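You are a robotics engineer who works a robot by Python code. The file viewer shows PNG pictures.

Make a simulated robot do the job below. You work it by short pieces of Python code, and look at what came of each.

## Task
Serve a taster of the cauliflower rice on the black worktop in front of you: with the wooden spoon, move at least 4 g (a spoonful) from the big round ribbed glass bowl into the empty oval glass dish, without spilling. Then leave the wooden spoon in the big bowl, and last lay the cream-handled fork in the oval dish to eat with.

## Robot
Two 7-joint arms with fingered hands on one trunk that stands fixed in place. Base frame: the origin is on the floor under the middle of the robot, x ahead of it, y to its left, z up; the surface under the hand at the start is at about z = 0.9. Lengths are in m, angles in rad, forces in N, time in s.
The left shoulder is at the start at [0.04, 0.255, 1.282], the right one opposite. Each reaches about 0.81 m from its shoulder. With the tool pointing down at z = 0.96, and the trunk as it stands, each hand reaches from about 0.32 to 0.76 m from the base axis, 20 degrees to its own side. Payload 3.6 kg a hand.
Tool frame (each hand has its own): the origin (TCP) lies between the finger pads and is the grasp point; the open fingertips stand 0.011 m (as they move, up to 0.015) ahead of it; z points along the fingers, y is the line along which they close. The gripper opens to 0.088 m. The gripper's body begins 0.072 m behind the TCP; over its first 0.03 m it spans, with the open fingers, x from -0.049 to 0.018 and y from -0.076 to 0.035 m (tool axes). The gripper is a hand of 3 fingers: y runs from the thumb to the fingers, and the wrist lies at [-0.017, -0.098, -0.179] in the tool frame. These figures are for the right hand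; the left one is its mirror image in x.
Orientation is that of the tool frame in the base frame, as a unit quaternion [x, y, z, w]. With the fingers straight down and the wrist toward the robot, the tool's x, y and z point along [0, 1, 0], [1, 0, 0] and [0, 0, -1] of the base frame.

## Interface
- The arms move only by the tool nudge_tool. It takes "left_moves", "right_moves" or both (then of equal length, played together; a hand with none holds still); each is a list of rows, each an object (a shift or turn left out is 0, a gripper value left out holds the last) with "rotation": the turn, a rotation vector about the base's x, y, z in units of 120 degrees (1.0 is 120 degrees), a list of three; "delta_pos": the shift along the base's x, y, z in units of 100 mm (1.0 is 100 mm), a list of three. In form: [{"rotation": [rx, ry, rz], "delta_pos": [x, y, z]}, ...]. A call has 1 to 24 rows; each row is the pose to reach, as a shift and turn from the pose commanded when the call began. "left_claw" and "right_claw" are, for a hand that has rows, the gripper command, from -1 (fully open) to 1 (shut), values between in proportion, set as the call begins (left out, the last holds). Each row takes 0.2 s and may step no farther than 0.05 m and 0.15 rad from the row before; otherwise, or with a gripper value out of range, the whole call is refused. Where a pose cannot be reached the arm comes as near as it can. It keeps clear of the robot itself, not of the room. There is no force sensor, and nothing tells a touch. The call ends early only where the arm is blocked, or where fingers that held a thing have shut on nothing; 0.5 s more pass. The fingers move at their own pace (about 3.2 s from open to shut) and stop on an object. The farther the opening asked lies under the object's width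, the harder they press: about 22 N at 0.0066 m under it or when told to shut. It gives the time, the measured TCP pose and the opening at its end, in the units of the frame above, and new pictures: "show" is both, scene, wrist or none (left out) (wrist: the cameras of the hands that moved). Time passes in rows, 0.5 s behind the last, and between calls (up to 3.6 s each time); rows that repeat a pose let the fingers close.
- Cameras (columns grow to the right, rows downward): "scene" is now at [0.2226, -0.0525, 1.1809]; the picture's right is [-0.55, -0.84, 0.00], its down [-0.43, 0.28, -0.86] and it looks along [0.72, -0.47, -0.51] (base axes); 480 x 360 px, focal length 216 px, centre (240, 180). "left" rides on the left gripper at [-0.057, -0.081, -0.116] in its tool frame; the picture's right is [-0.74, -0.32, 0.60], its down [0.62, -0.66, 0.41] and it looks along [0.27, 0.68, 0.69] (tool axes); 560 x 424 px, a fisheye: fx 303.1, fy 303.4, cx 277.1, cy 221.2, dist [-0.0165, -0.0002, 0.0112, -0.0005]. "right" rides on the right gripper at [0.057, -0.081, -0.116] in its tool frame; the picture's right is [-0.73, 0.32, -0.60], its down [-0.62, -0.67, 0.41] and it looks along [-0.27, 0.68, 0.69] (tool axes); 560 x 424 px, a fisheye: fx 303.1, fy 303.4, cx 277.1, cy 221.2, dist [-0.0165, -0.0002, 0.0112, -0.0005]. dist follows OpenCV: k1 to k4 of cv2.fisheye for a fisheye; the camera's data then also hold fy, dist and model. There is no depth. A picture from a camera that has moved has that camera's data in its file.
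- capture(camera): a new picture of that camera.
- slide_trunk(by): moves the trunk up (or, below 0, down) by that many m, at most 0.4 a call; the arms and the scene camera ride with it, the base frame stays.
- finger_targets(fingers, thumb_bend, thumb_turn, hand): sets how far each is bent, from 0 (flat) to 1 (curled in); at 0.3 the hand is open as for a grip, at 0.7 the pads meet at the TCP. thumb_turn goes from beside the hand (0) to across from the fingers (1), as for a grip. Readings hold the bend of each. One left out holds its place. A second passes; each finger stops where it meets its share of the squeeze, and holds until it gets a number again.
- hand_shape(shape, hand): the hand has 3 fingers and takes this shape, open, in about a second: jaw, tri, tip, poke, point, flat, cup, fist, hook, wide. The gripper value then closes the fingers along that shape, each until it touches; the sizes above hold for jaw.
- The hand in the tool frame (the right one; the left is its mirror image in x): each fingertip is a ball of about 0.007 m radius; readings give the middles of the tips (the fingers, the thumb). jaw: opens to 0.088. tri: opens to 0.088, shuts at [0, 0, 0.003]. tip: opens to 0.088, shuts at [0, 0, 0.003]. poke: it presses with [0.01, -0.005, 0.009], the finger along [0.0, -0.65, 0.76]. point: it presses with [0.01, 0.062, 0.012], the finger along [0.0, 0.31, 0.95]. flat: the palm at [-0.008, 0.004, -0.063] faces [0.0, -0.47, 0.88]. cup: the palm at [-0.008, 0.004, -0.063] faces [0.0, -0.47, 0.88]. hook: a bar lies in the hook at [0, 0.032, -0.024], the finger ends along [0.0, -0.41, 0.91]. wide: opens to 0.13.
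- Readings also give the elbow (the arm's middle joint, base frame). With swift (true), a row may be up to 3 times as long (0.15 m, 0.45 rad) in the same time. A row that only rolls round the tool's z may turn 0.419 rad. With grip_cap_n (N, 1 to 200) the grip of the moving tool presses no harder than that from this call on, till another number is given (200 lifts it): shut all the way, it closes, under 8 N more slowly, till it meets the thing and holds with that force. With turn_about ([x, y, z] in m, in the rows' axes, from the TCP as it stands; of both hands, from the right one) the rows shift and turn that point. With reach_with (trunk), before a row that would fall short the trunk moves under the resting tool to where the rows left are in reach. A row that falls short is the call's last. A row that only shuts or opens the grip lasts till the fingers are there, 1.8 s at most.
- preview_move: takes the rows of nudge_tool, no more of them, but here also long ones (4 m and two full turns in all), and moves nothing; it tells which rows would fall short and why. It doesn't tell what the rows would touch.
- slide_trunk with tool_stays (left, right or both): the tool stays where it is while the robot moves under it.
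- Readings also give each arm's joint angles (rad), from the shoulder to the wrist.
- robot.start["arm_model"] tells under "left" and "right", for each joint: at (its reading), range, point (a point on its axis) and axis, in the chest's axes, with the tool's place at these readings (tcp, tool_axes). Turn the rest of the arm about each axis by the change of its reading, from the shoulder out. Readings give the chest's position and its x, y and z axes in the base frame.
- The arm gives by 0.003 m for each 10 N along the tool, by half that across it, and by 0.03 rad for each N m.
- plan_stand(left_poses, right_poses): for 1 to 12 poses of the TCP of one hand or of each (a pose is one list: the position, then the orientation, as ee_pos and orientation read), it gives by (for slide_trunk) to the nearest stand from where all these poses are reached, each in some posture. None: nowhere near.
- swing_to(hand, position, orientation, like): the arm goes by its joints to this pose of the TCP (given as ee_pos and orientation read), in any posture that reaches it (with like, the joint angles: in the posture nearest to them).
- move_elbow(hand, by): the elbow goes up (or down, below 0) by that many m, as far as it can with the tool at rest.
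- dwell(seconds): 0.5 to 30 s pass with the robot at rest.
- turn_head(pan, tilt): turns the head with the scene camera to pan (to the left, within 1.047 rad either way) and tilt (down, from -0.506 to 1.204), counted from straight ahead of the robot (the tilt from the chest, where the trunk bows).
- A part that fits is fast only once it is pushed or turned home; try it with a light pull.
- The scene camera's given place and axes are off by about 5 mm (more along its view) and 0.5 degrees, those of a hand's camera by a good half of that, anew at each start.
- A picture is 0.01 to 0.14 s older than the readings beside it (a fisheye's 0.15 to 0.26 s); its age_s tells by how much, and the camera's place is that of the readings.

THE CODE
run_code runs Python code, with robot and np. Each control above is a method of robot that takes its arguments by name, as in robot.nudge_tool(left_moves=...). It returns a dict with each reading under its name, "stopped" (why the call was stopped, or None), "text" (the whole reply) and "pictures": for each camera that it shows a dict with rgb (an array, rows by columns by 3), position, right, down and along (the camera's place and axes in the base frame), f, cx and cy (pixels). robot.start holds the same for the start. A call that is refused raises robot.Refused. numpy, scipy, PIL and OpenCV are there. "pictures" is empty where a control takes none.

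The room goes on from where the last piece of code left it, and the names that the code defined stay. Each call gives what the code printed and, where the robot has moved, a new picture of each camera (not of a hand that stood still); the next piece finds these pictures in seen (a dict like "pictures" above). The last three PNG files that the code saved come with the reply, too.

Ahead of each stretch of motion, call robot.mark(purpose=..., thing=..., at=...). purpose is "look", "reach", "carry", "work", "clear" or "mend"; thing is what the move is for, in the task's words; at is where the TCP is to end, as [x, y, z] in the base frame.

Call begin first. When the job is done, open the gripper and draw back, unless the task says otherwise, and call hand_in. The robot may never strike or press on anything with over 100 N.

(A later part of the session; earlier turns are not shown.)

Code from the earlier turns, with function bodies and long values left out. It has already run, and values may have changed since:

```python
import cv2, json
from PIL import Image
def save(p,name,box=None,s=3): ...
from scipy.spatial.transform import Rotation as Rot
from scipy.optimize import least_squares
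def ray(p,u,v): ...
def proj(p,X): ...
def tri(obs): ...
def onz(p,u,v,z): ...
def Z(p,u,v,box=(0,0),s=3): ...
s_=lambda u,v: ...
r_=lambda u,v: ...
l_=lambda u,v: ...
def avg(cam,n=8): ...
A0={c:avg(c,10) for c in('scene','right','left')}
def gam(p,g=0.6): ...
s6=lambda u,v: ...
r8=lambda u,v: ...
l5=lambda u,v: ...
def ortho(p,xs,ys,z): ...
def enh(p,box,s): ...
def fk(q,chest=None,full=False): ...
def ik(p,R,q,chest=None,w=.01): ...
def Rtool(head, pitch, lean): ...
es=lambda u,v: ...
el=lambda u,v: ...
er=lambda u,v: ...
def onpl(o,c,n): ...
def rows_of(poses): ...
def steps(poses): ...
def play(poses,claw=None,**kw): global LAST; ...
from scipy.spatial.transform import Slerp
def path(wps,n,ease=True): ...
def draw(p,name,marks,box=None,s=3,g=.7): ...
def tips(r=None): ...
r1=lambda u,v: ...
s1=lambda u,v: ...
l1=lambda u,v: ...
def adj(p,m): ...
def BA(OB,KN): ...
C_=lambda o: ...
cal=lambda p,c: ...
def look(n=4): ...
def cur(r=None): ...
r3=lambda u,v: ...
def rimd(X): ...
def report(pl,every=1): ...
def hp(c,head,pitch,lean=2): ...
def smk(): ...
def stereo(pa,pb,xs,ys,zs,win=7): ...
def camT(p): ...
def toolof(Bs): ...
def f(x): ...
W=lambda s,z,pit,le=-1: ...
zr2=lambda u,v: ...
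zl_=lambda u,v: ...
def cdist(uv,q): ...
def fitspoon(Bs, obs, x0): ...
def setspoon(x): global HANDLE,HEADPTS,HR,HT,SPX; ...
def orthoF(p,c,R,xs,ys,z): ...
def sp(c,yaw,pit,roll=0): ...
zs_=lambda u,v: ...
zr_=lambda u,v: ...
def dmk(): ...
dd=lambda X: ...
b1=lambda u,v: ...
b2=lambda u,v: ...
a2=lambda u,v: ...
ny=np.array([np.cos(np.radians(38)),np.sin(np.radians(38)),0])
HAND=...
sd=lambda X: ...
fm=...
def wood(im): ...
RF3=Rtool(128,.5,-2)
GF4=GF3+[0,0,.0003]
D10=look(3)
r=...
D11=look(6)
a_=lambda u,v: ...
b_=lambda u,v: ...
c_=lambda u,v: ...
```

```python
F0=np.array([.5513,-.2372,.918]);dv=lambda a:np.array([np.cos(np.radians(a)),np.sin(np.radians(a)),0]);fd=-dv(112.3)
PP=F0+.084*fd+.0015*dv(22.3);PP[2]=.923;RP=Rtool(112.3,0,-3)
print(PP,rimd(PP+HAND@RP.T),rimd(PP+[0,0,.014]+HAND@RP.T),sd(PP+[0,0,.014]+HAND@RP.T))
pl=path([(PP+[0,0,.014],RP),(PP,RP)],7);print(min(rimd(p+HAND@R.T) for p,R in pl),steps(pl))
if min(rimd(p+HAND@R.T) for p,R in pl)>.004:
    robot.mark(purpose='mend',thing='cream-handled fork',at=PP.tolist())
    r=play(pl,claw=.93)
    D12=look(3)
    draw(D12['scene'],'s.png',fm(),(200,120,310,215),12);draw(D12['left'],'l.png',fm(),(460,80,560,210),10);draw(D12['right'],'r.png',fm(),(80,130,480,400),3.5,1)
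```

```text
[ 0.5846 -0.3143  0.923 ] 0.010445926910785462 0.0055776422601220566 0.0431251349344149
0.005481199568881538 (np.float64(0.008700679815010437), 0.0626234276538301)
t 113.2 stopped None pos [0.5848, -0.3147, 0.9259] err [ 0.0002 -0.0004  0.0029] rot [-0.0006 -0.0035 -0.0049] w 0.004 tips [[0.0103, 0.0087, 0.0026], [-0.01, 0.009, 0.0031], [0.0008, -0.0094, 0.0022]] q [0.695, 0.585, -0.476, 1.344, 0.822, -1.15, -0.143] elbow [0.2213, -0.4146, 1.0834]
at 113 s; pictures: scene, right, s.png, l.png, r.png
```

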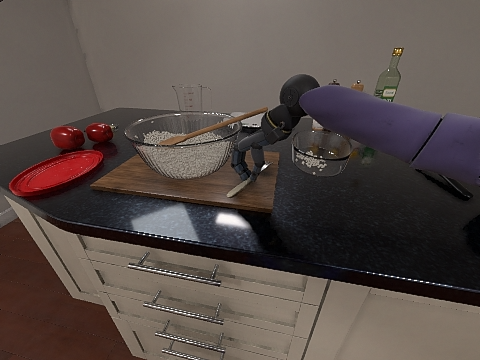

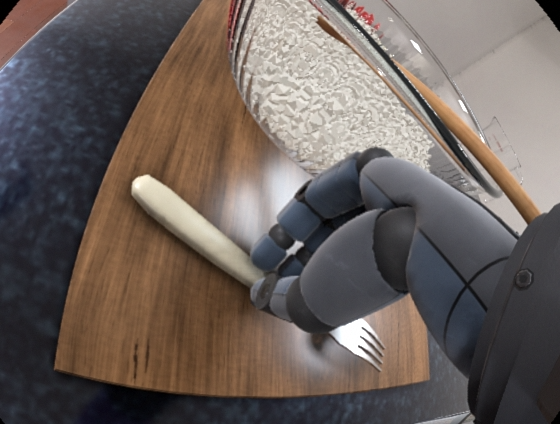

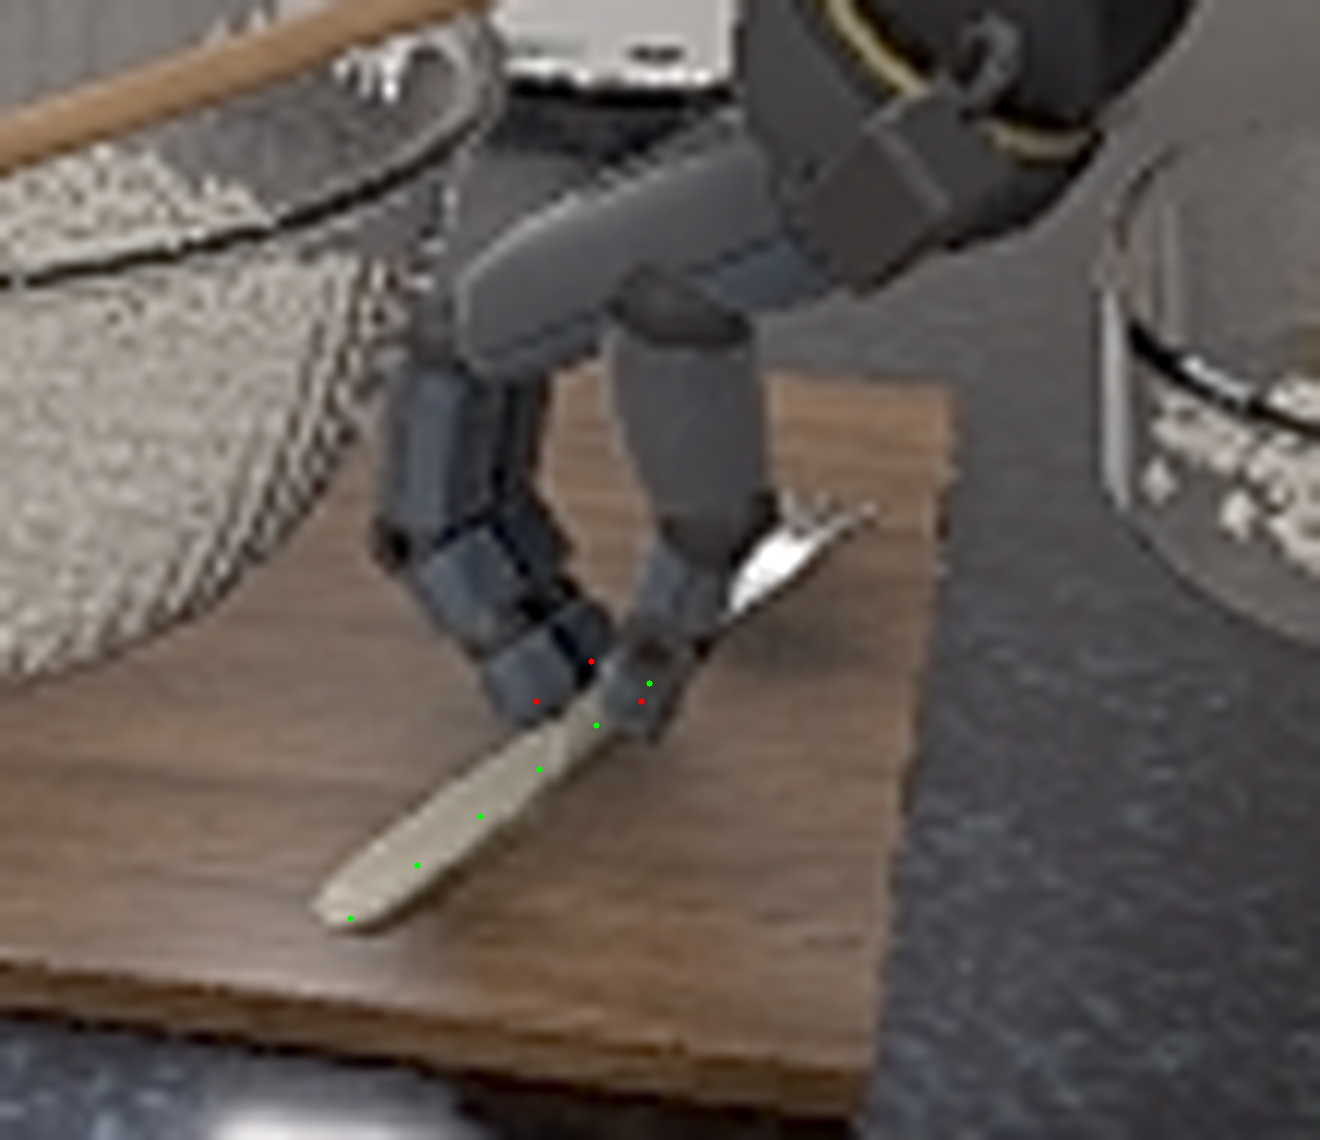

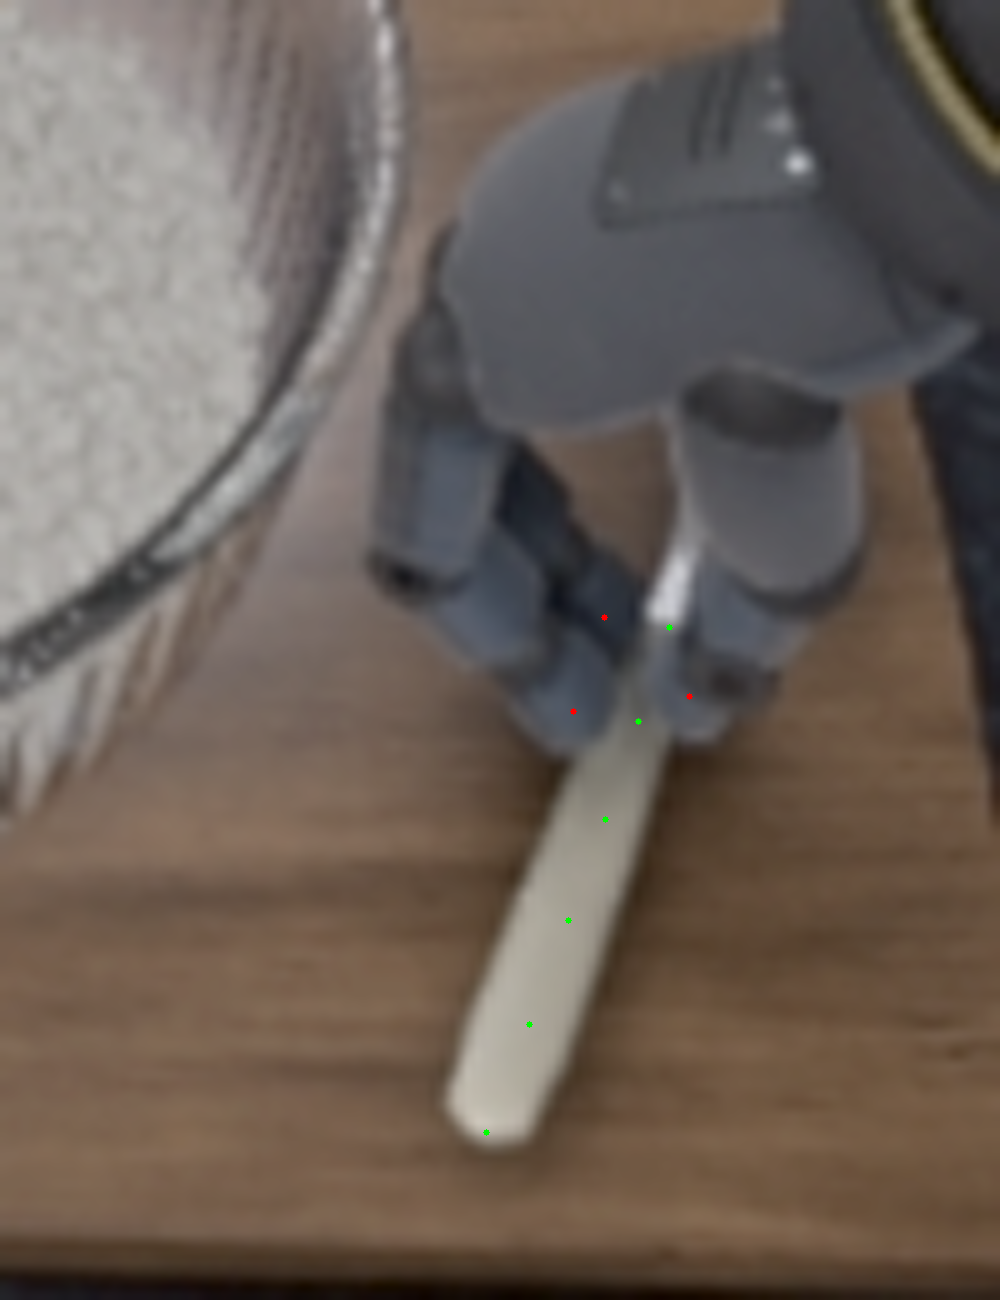

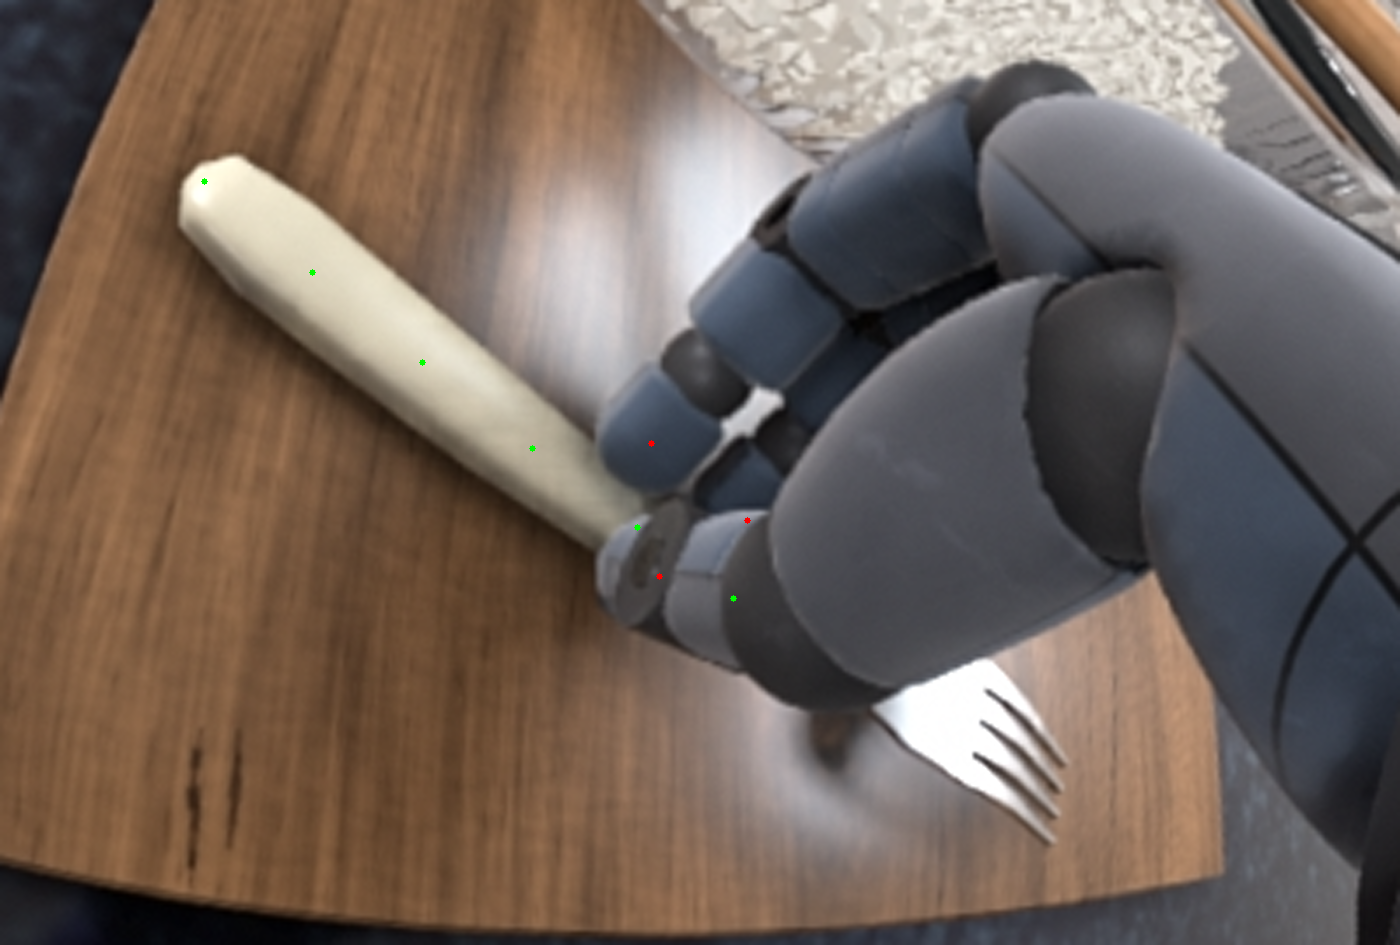

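```python
PA=PP+[0,0,-.0013];PB=PA+.090*dv(122);RB=Rtool(128,0,-3);print(PB,PB@[1,-1,0])
sl=Slerp([0,1],Rot.from_matrix([RP,RB]));ts=[.02,.08,.17,.28,.38,.5,.64,.78,.9,.97,1]
dr=[(PA+(PB-PA)*t,sl(t).as_matrix()) for t in ts]
robot.mark(purpose='mend',thing='cream-handled fork',at=PB.tolist())
r=play(dr[:4])
D13=look(3)
draw(D13['scene'],'s.png',fm(),(200,120,310,215),12);draw(D13['right'],'r.png',fm(),(80,130,480,400),3.5,1)
```

```text
[ 0.5369 -0.238   0.9217] 0.7748935016480605
t 114.6 stopped None pos [0.5713, -0.2932, 0.9245] err [ 0.0001 -0.0002  0.0028] rot [ 0.0009 -0.0071 -0.0034] w 0.0039 tips [[0.0103, 0.0087, 0.0026], [-0.01, 0.009, 0.0031], [-0.0011, -0.0111, 0.0018]] q [0.667, 0.585, -0.49, 1.412, 0.84, -1.162, -0.162] elbow [0.2153, -0.4152, 1.0811]
at 115 s; pictures: scene, right, s.png, r.png
```

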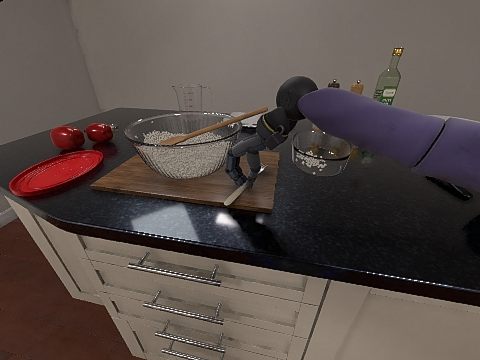

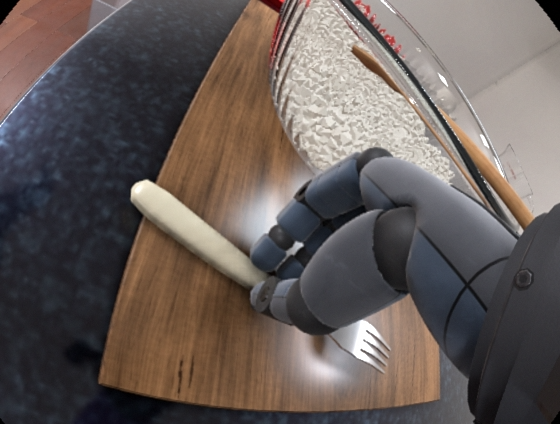

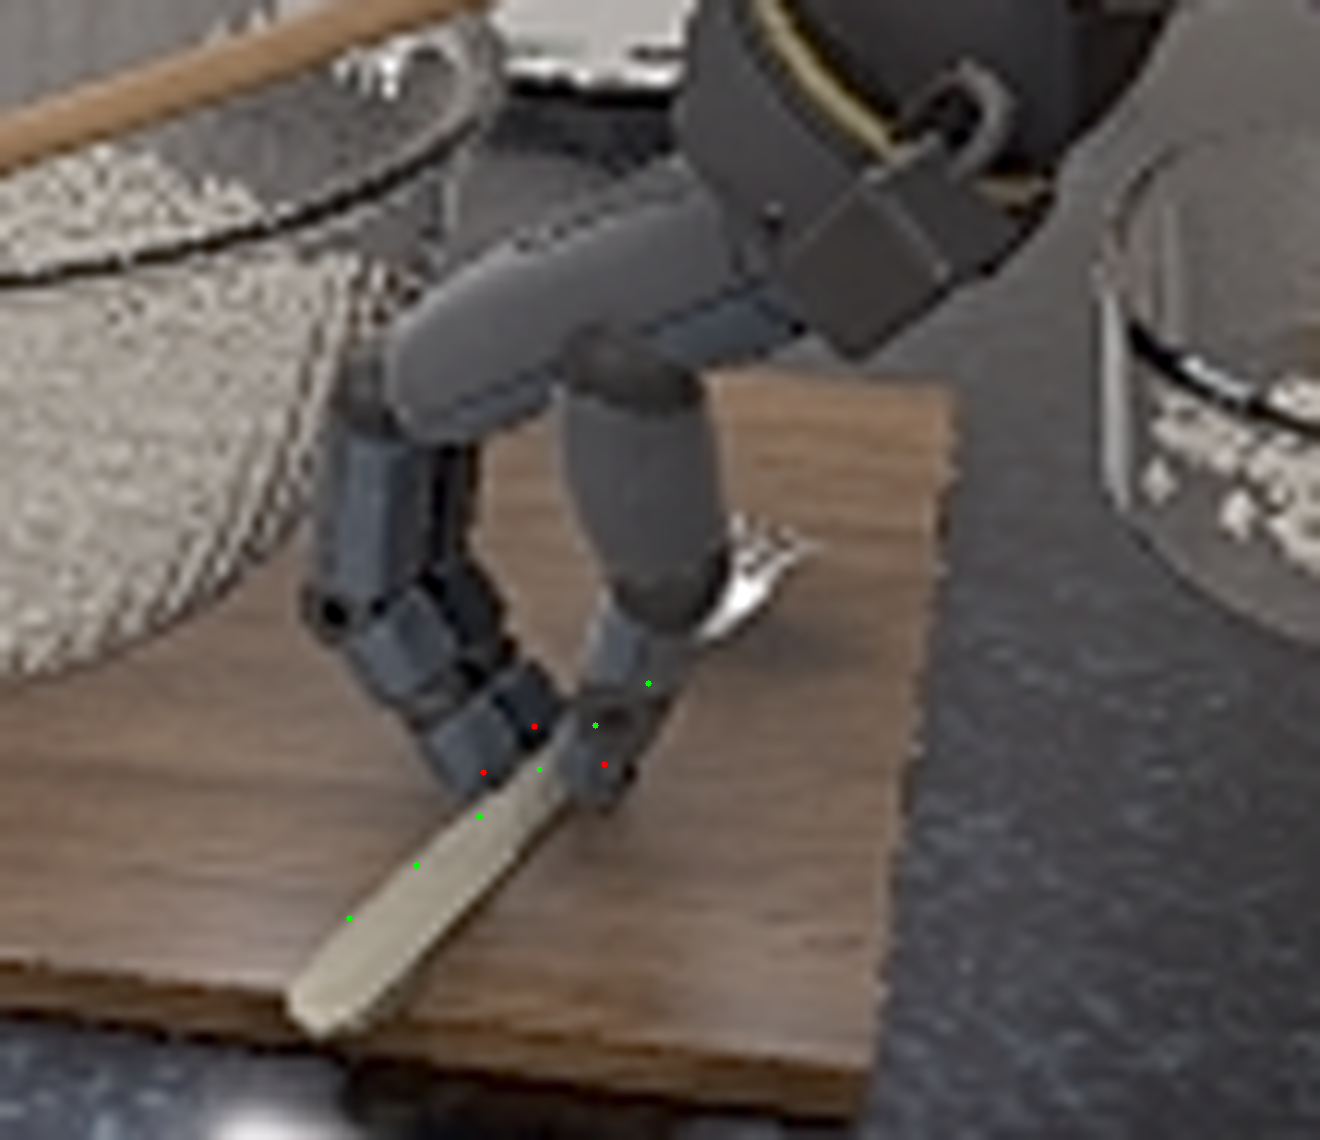

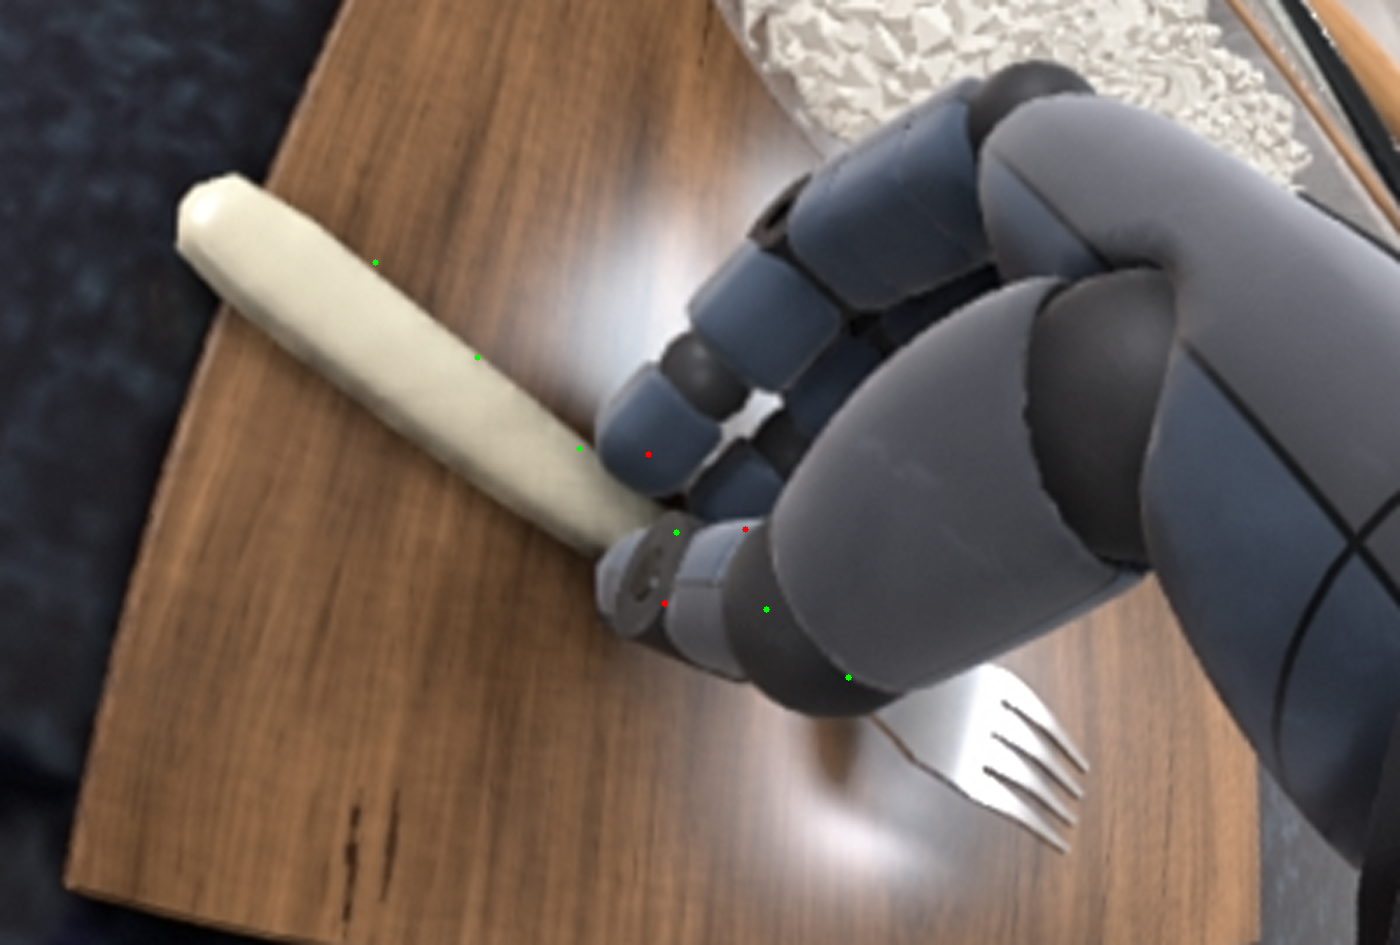

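```python
r=play(dr[4:])
r=play([(PB+[0,0,.003],RB),(PB+[0,0,.006],RB),(PB+[0,0,.009],RB),(PB+.004*dv(128)+[0,0,.011],RB),(PB+.012*dv(128)+[0,0,.012],Rtool(128,0,-1))],claw=.18)
D14=look(4)
draw(D14['scene'],'s.png',[(tips(),(255,0,0))],(180,145,290,250),11);draw(D14['right'],'r.png',[(tips(),(255,0,0))],(80,130,480,424),3.5,1);draw(D14['left'],'l.png',[(tips(),(255,0,0))],(460,120,560,270),9)
```

```text
t 120.2 stopped None pos [0.5375, -0.2388, 0.9263] err [ 0.0006 -0.0008  0.0046] rot [-0.0004 -0.0031 -0.0018] w 0.0027 tips [[0.0096, 0.0072, 0.0034], [-0.0102, 0.0072, 0.0026], [0.0002, -0.0064, 0.0025]] q [0.63, 0.572, -0.543, 1.553, 0.88, -1.21, -0.22] elbow [0.2072, -0.4109, 1.0697]
t 122.2 stopped None pos [0.5281, -0.2279, 0.9354] err [-0.0014  0.0007  0.0017] rot [ 0.0007  0.0022 -0.001 ] w 0.0348 tips [[0.0102, 0.0253, 0.0041], [-0.0096, 0.0248, 0.004], [0.0002, -0.0258, 0.0026]] q [0.599, 0.585, -0.531, 1.63, 0.876, -1.206, -0.182] elbow [0.1994, -0.4158, 1.0663]
at 122 s; pictures: scene, right, s.png, r.png, l.png
```

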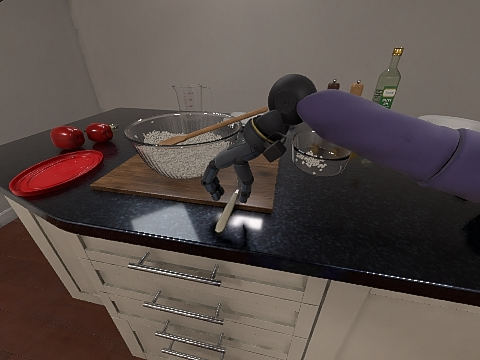

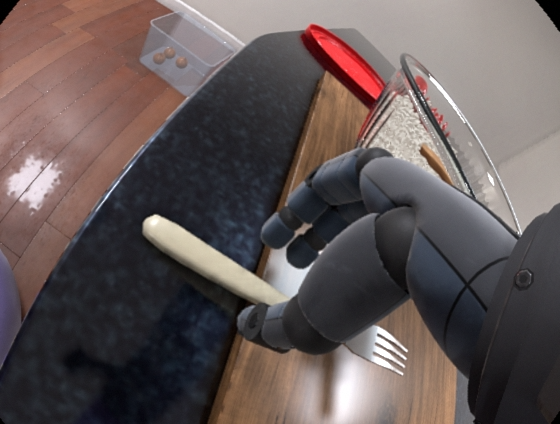

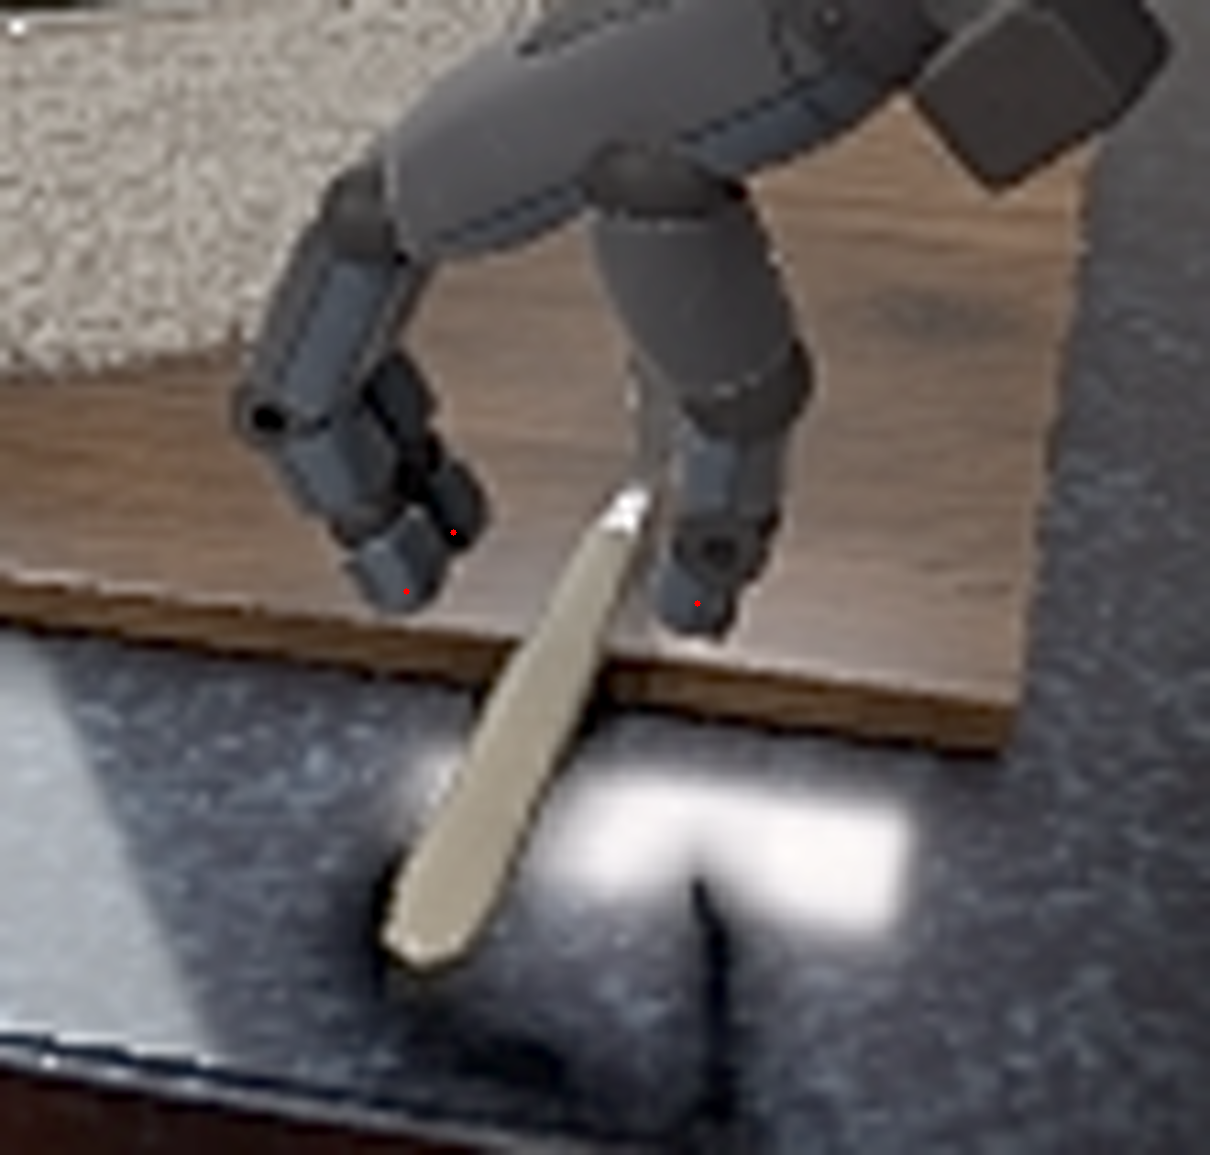

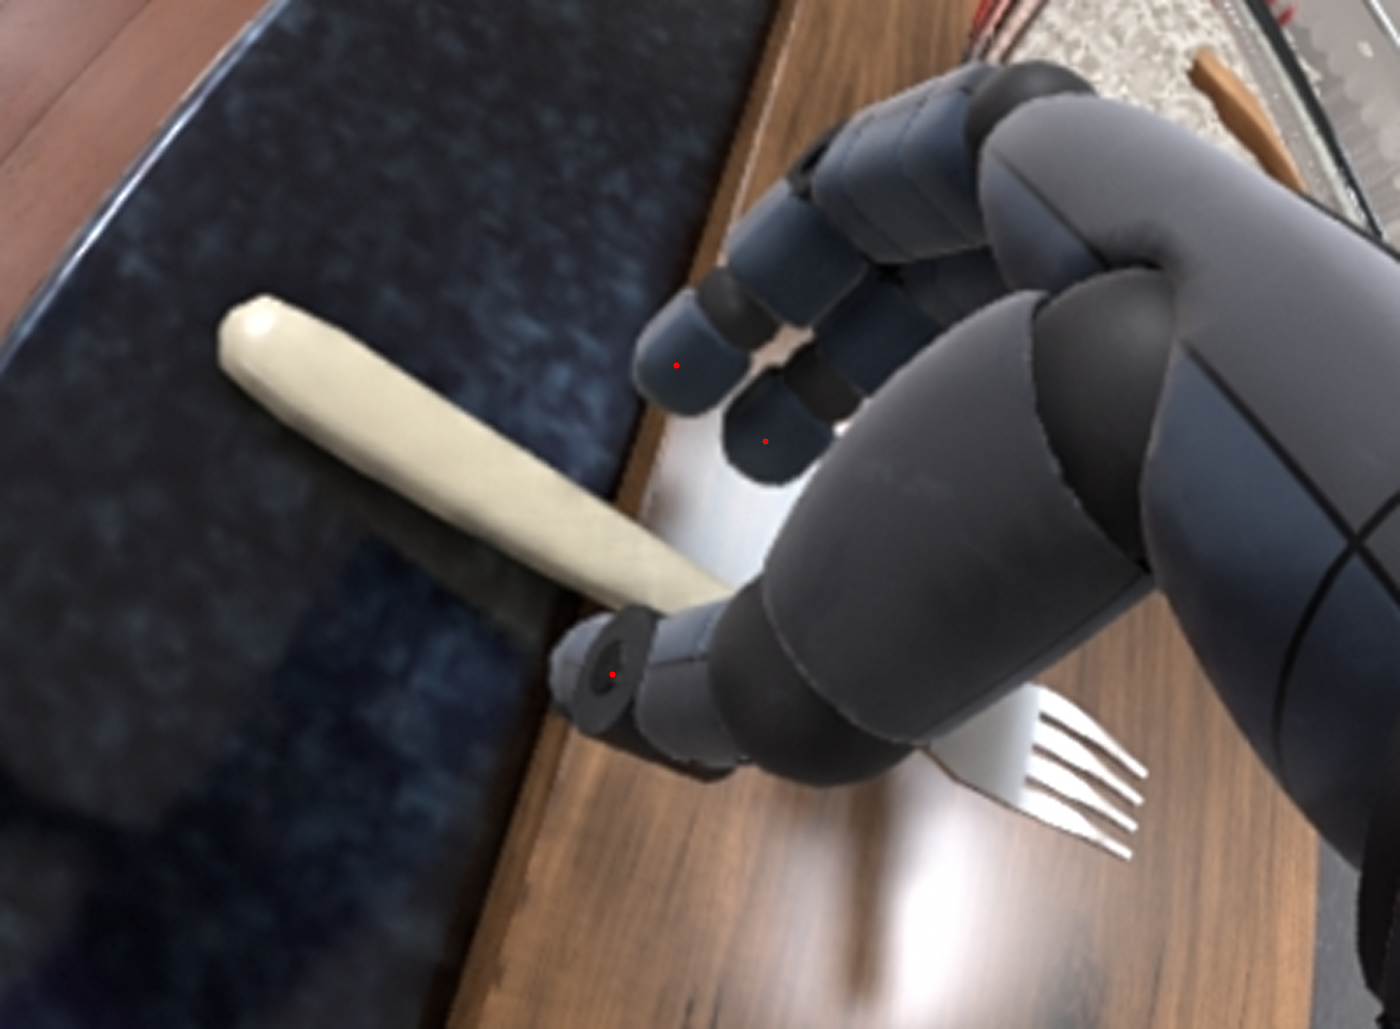

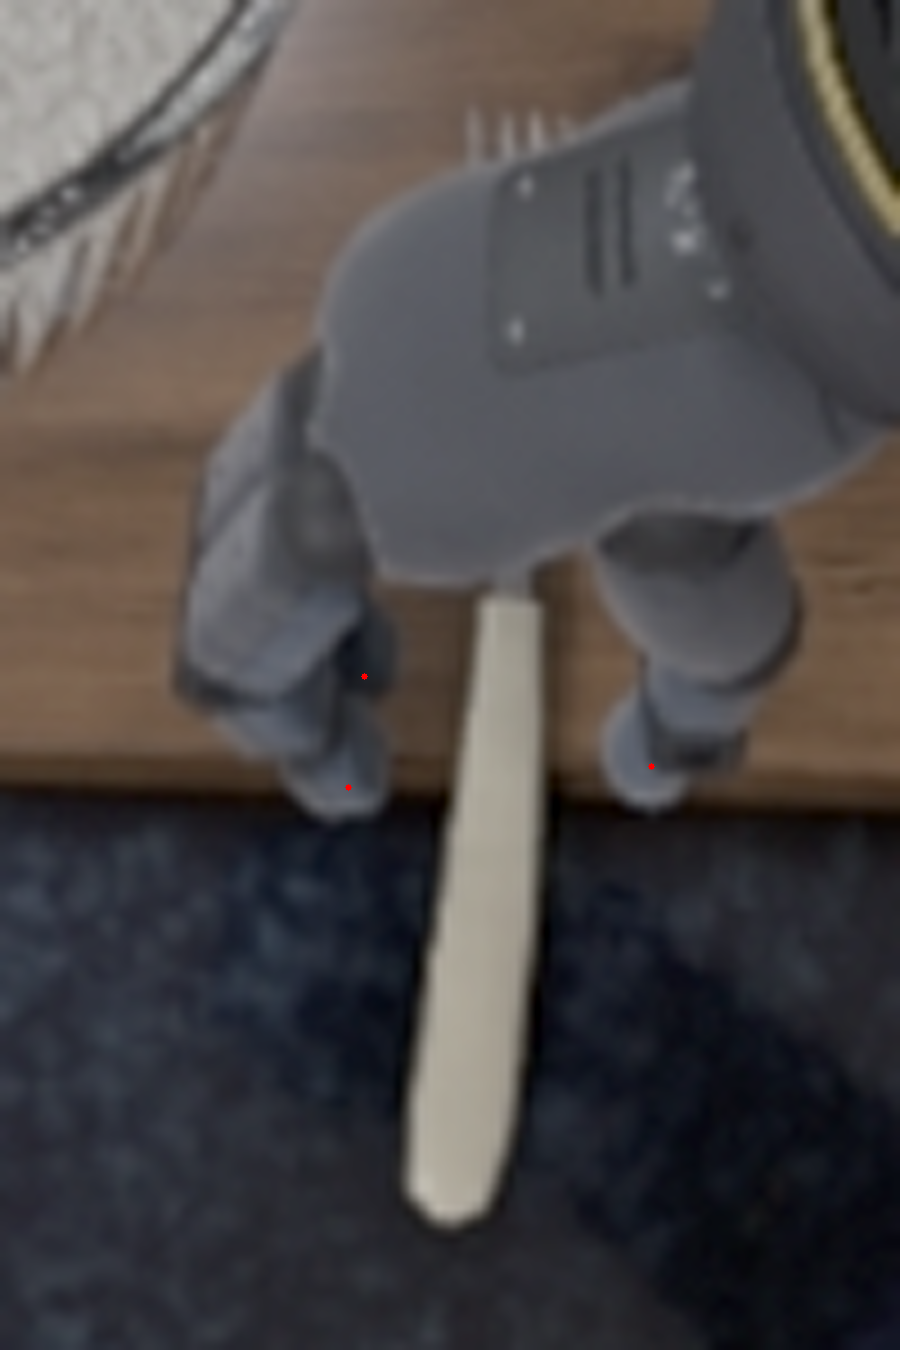

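```python
a_=lambda u,v:Z(D14['right'],u,v,(80,130),3.5);b_=lambda u,v:Z(D14['scene'],u,v,(180,145),11);c_=lambda u,v:Z(D14['left'],u,v,(460,120),9)
Fa,e=tri([a_(240,322),b_(424,950),c_(450,1218)]);print(Fa,e)
Fb,e=tri([b_(613,530),c_(511,600)]);print(Fb,e)
Fc,e=tri([a_(1140,815),c_(524,112)]);print(Fc,e)
def fitline(obs,x0):
    def f(x):
        L=x[:3]+np.linspace(-.02,.2,1200)[:,None]*-(Rot.from_euler('ZY',x[3:5],degrees=True).apply([1,0,0]))
        return [cdist(proj(q[0],L),q)*w for q,w in obs]+[(x[:3]-x0[:3])@dv(x0[3])*1000]
    r=least_squares(f,x0,x_scale=[.002]*3+[1,1]);print(r.x,np.round(r.fun,1));return r.x
xl=fitline([(a_(320,372),1),(a_(480,474),1),(a_(630,563),1),(b_(457,880),2),(b_(540,700),2),(b_(600,565),2),(c_(461,1130),2),(c_(486,900),2),(c_(508,650),2)],np.r_[Fa,126,7])
print('edge',[onz(*o,.914)@[1,-1,0] for o in[a_(645,500),a_(485,990),b_(650,662),b_(450,632),c_(570,770)]])
Xw=onz(D14['right'],35,182,0);print(Xw,proj(A0['left'],Xw),proj(A0['right'],Xw))
Image.fromarray(cv2.resize(np.vstack([gam(A0['left'])[364:424,270:420],gam(D14['left'])[364:424,270:420]]),None,fx=6,fy=6,interpolation=cv2.INTER_CUBIC)).save('e.png')
D15=look(2);draw(D15['right'],'r.png',[],(80,130,480,424),3.5,1)
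```

```text
[ 0.4846 -0.1761  0.9054] [array([-0.2, -0.4]), array([0.2, 0. ]), array([-0.2, -0.1])]
[ 0.5478 -0.252   0.9231] [array([ 0.2, -0.1]), array([-0.2,  0.2])]
[ 0.6019 -0.3195  0.9401] [array([1.6, 1.6]), array([-0.5,  0.9])]
[  0.4847  -0.176    0.9055 129.6328   8.9299] [-0.1  0.2  0.3 -0.2 -0.2 -0.6  0.2 -0.3  0.3 -0. ]
edge [np.float64(0.7607238082713134), np.float64(0.7594851757224419), np.float64(0.7604611801204006), np.float64(0.7625494250308641), np.float64(0.76369947809099)]
[0.3979 0.3973 0.    ] [[386.6943 415.1201]] [[-34.3612 220.3338]]
at 123 s; pictures: e.png, r.png
```

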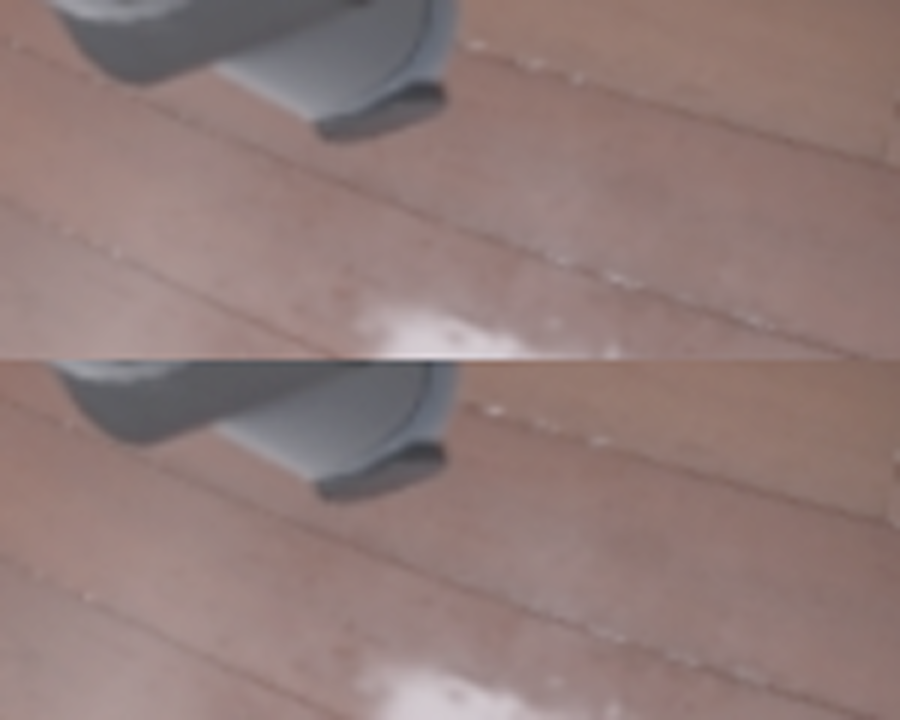

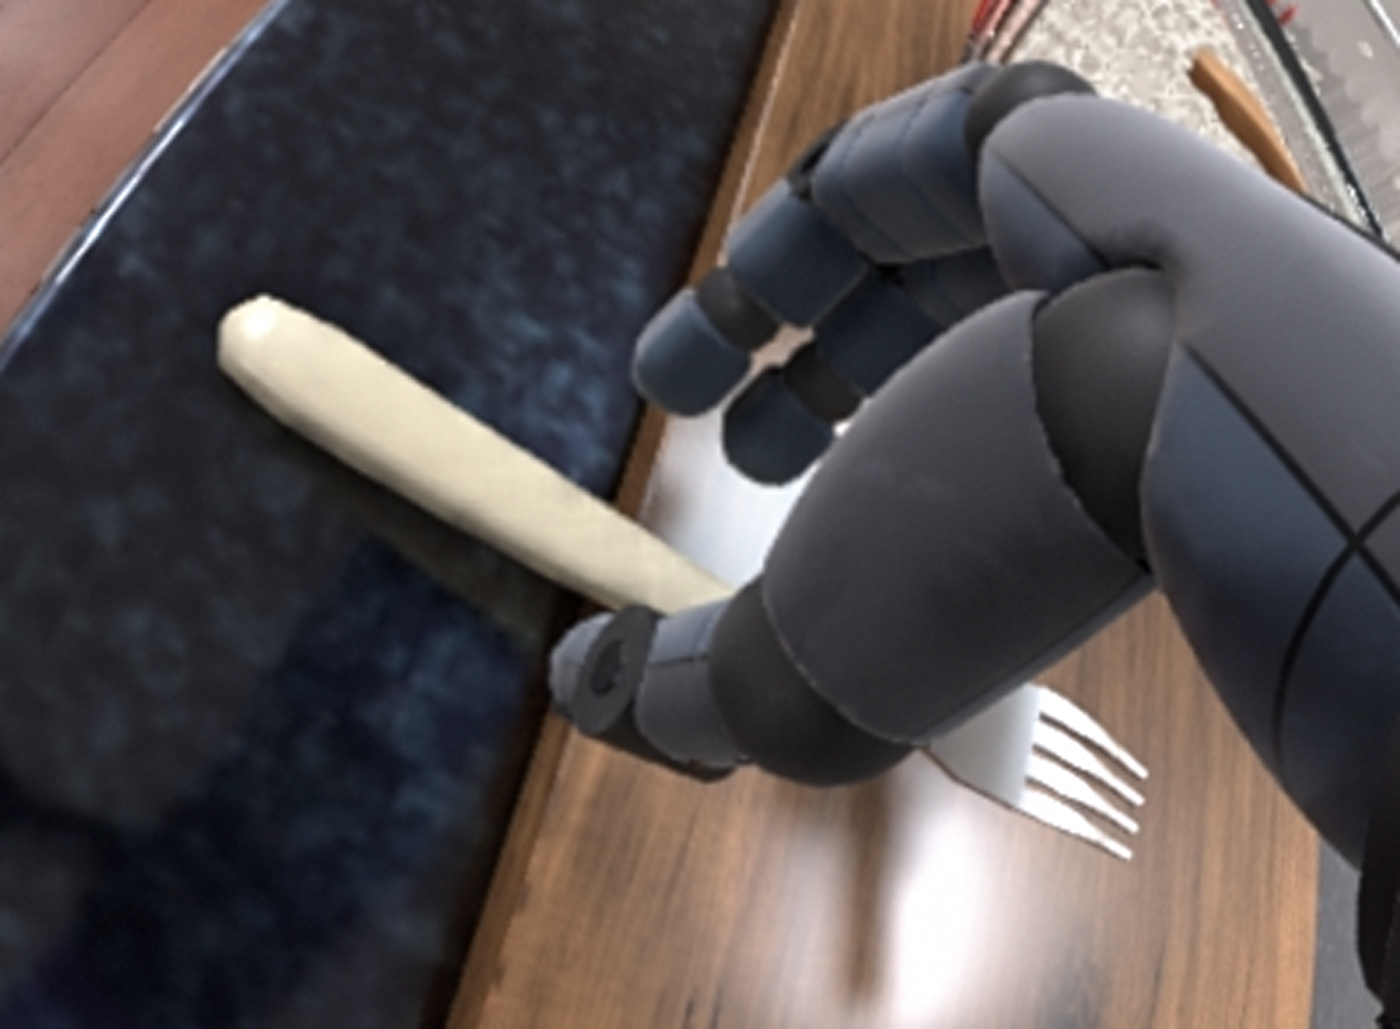

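```python
F0=np.array([.4847,-.176,.9055]);fd=-Rot.from_euler('ZY',[129.6,9.5],degrees=True).apply([1,0,0])
G5=F0+.048*fd+.001*dv(39.6)+[.0005,0,0];G5[2]=.9115;R5=Rtool(129.6,6,-1);print(G5)
robot.mark(purpose='reach',thing='cream-handled fork',at=G5.tolist())
r=play(path([(G5+.003*dv(129.6)+[0,0,.016],R5),(G5,R5)],6),claw=.3)
print(tips())
D16=look(3)
draw(D16['scene'],'s.png',fm(),(180,145,290,250),11);draw(D16['right'],'r.png',fm(),(80,130,480,424),3.5,1);draw(D16['left'],'l.png',fm(),(460,140,560,280),9)
```

```text
[ 0.5161 -0.2118  0.9115]
t 124.4 stopped None pos [0.5167, -0.2124, 0.9139] err [ 0.0006 -0.0006  0.0024] rot [ 0.0063 -0.0016 -0.0008] w 0.0307 tips [[0.0096, 0.0221, 0.0036], [-0.0101, 0.022, 0.0031], [-0.0008, -0.0239, 0.0014]] q [0.539, 0.572, -0.586, 1.7, 0.724, -1.15, -0.147] elbow [0.1875, -0.4139, 1.0552]
[[ 0.5279 -0.1913  0.9091]
 [ 0.5403 -0.2064  0.9116]
 [ 0.4988 -0.2283  0.9129]]
at 125 s; pictures: scene, right, s.png, r.png, l.png
```

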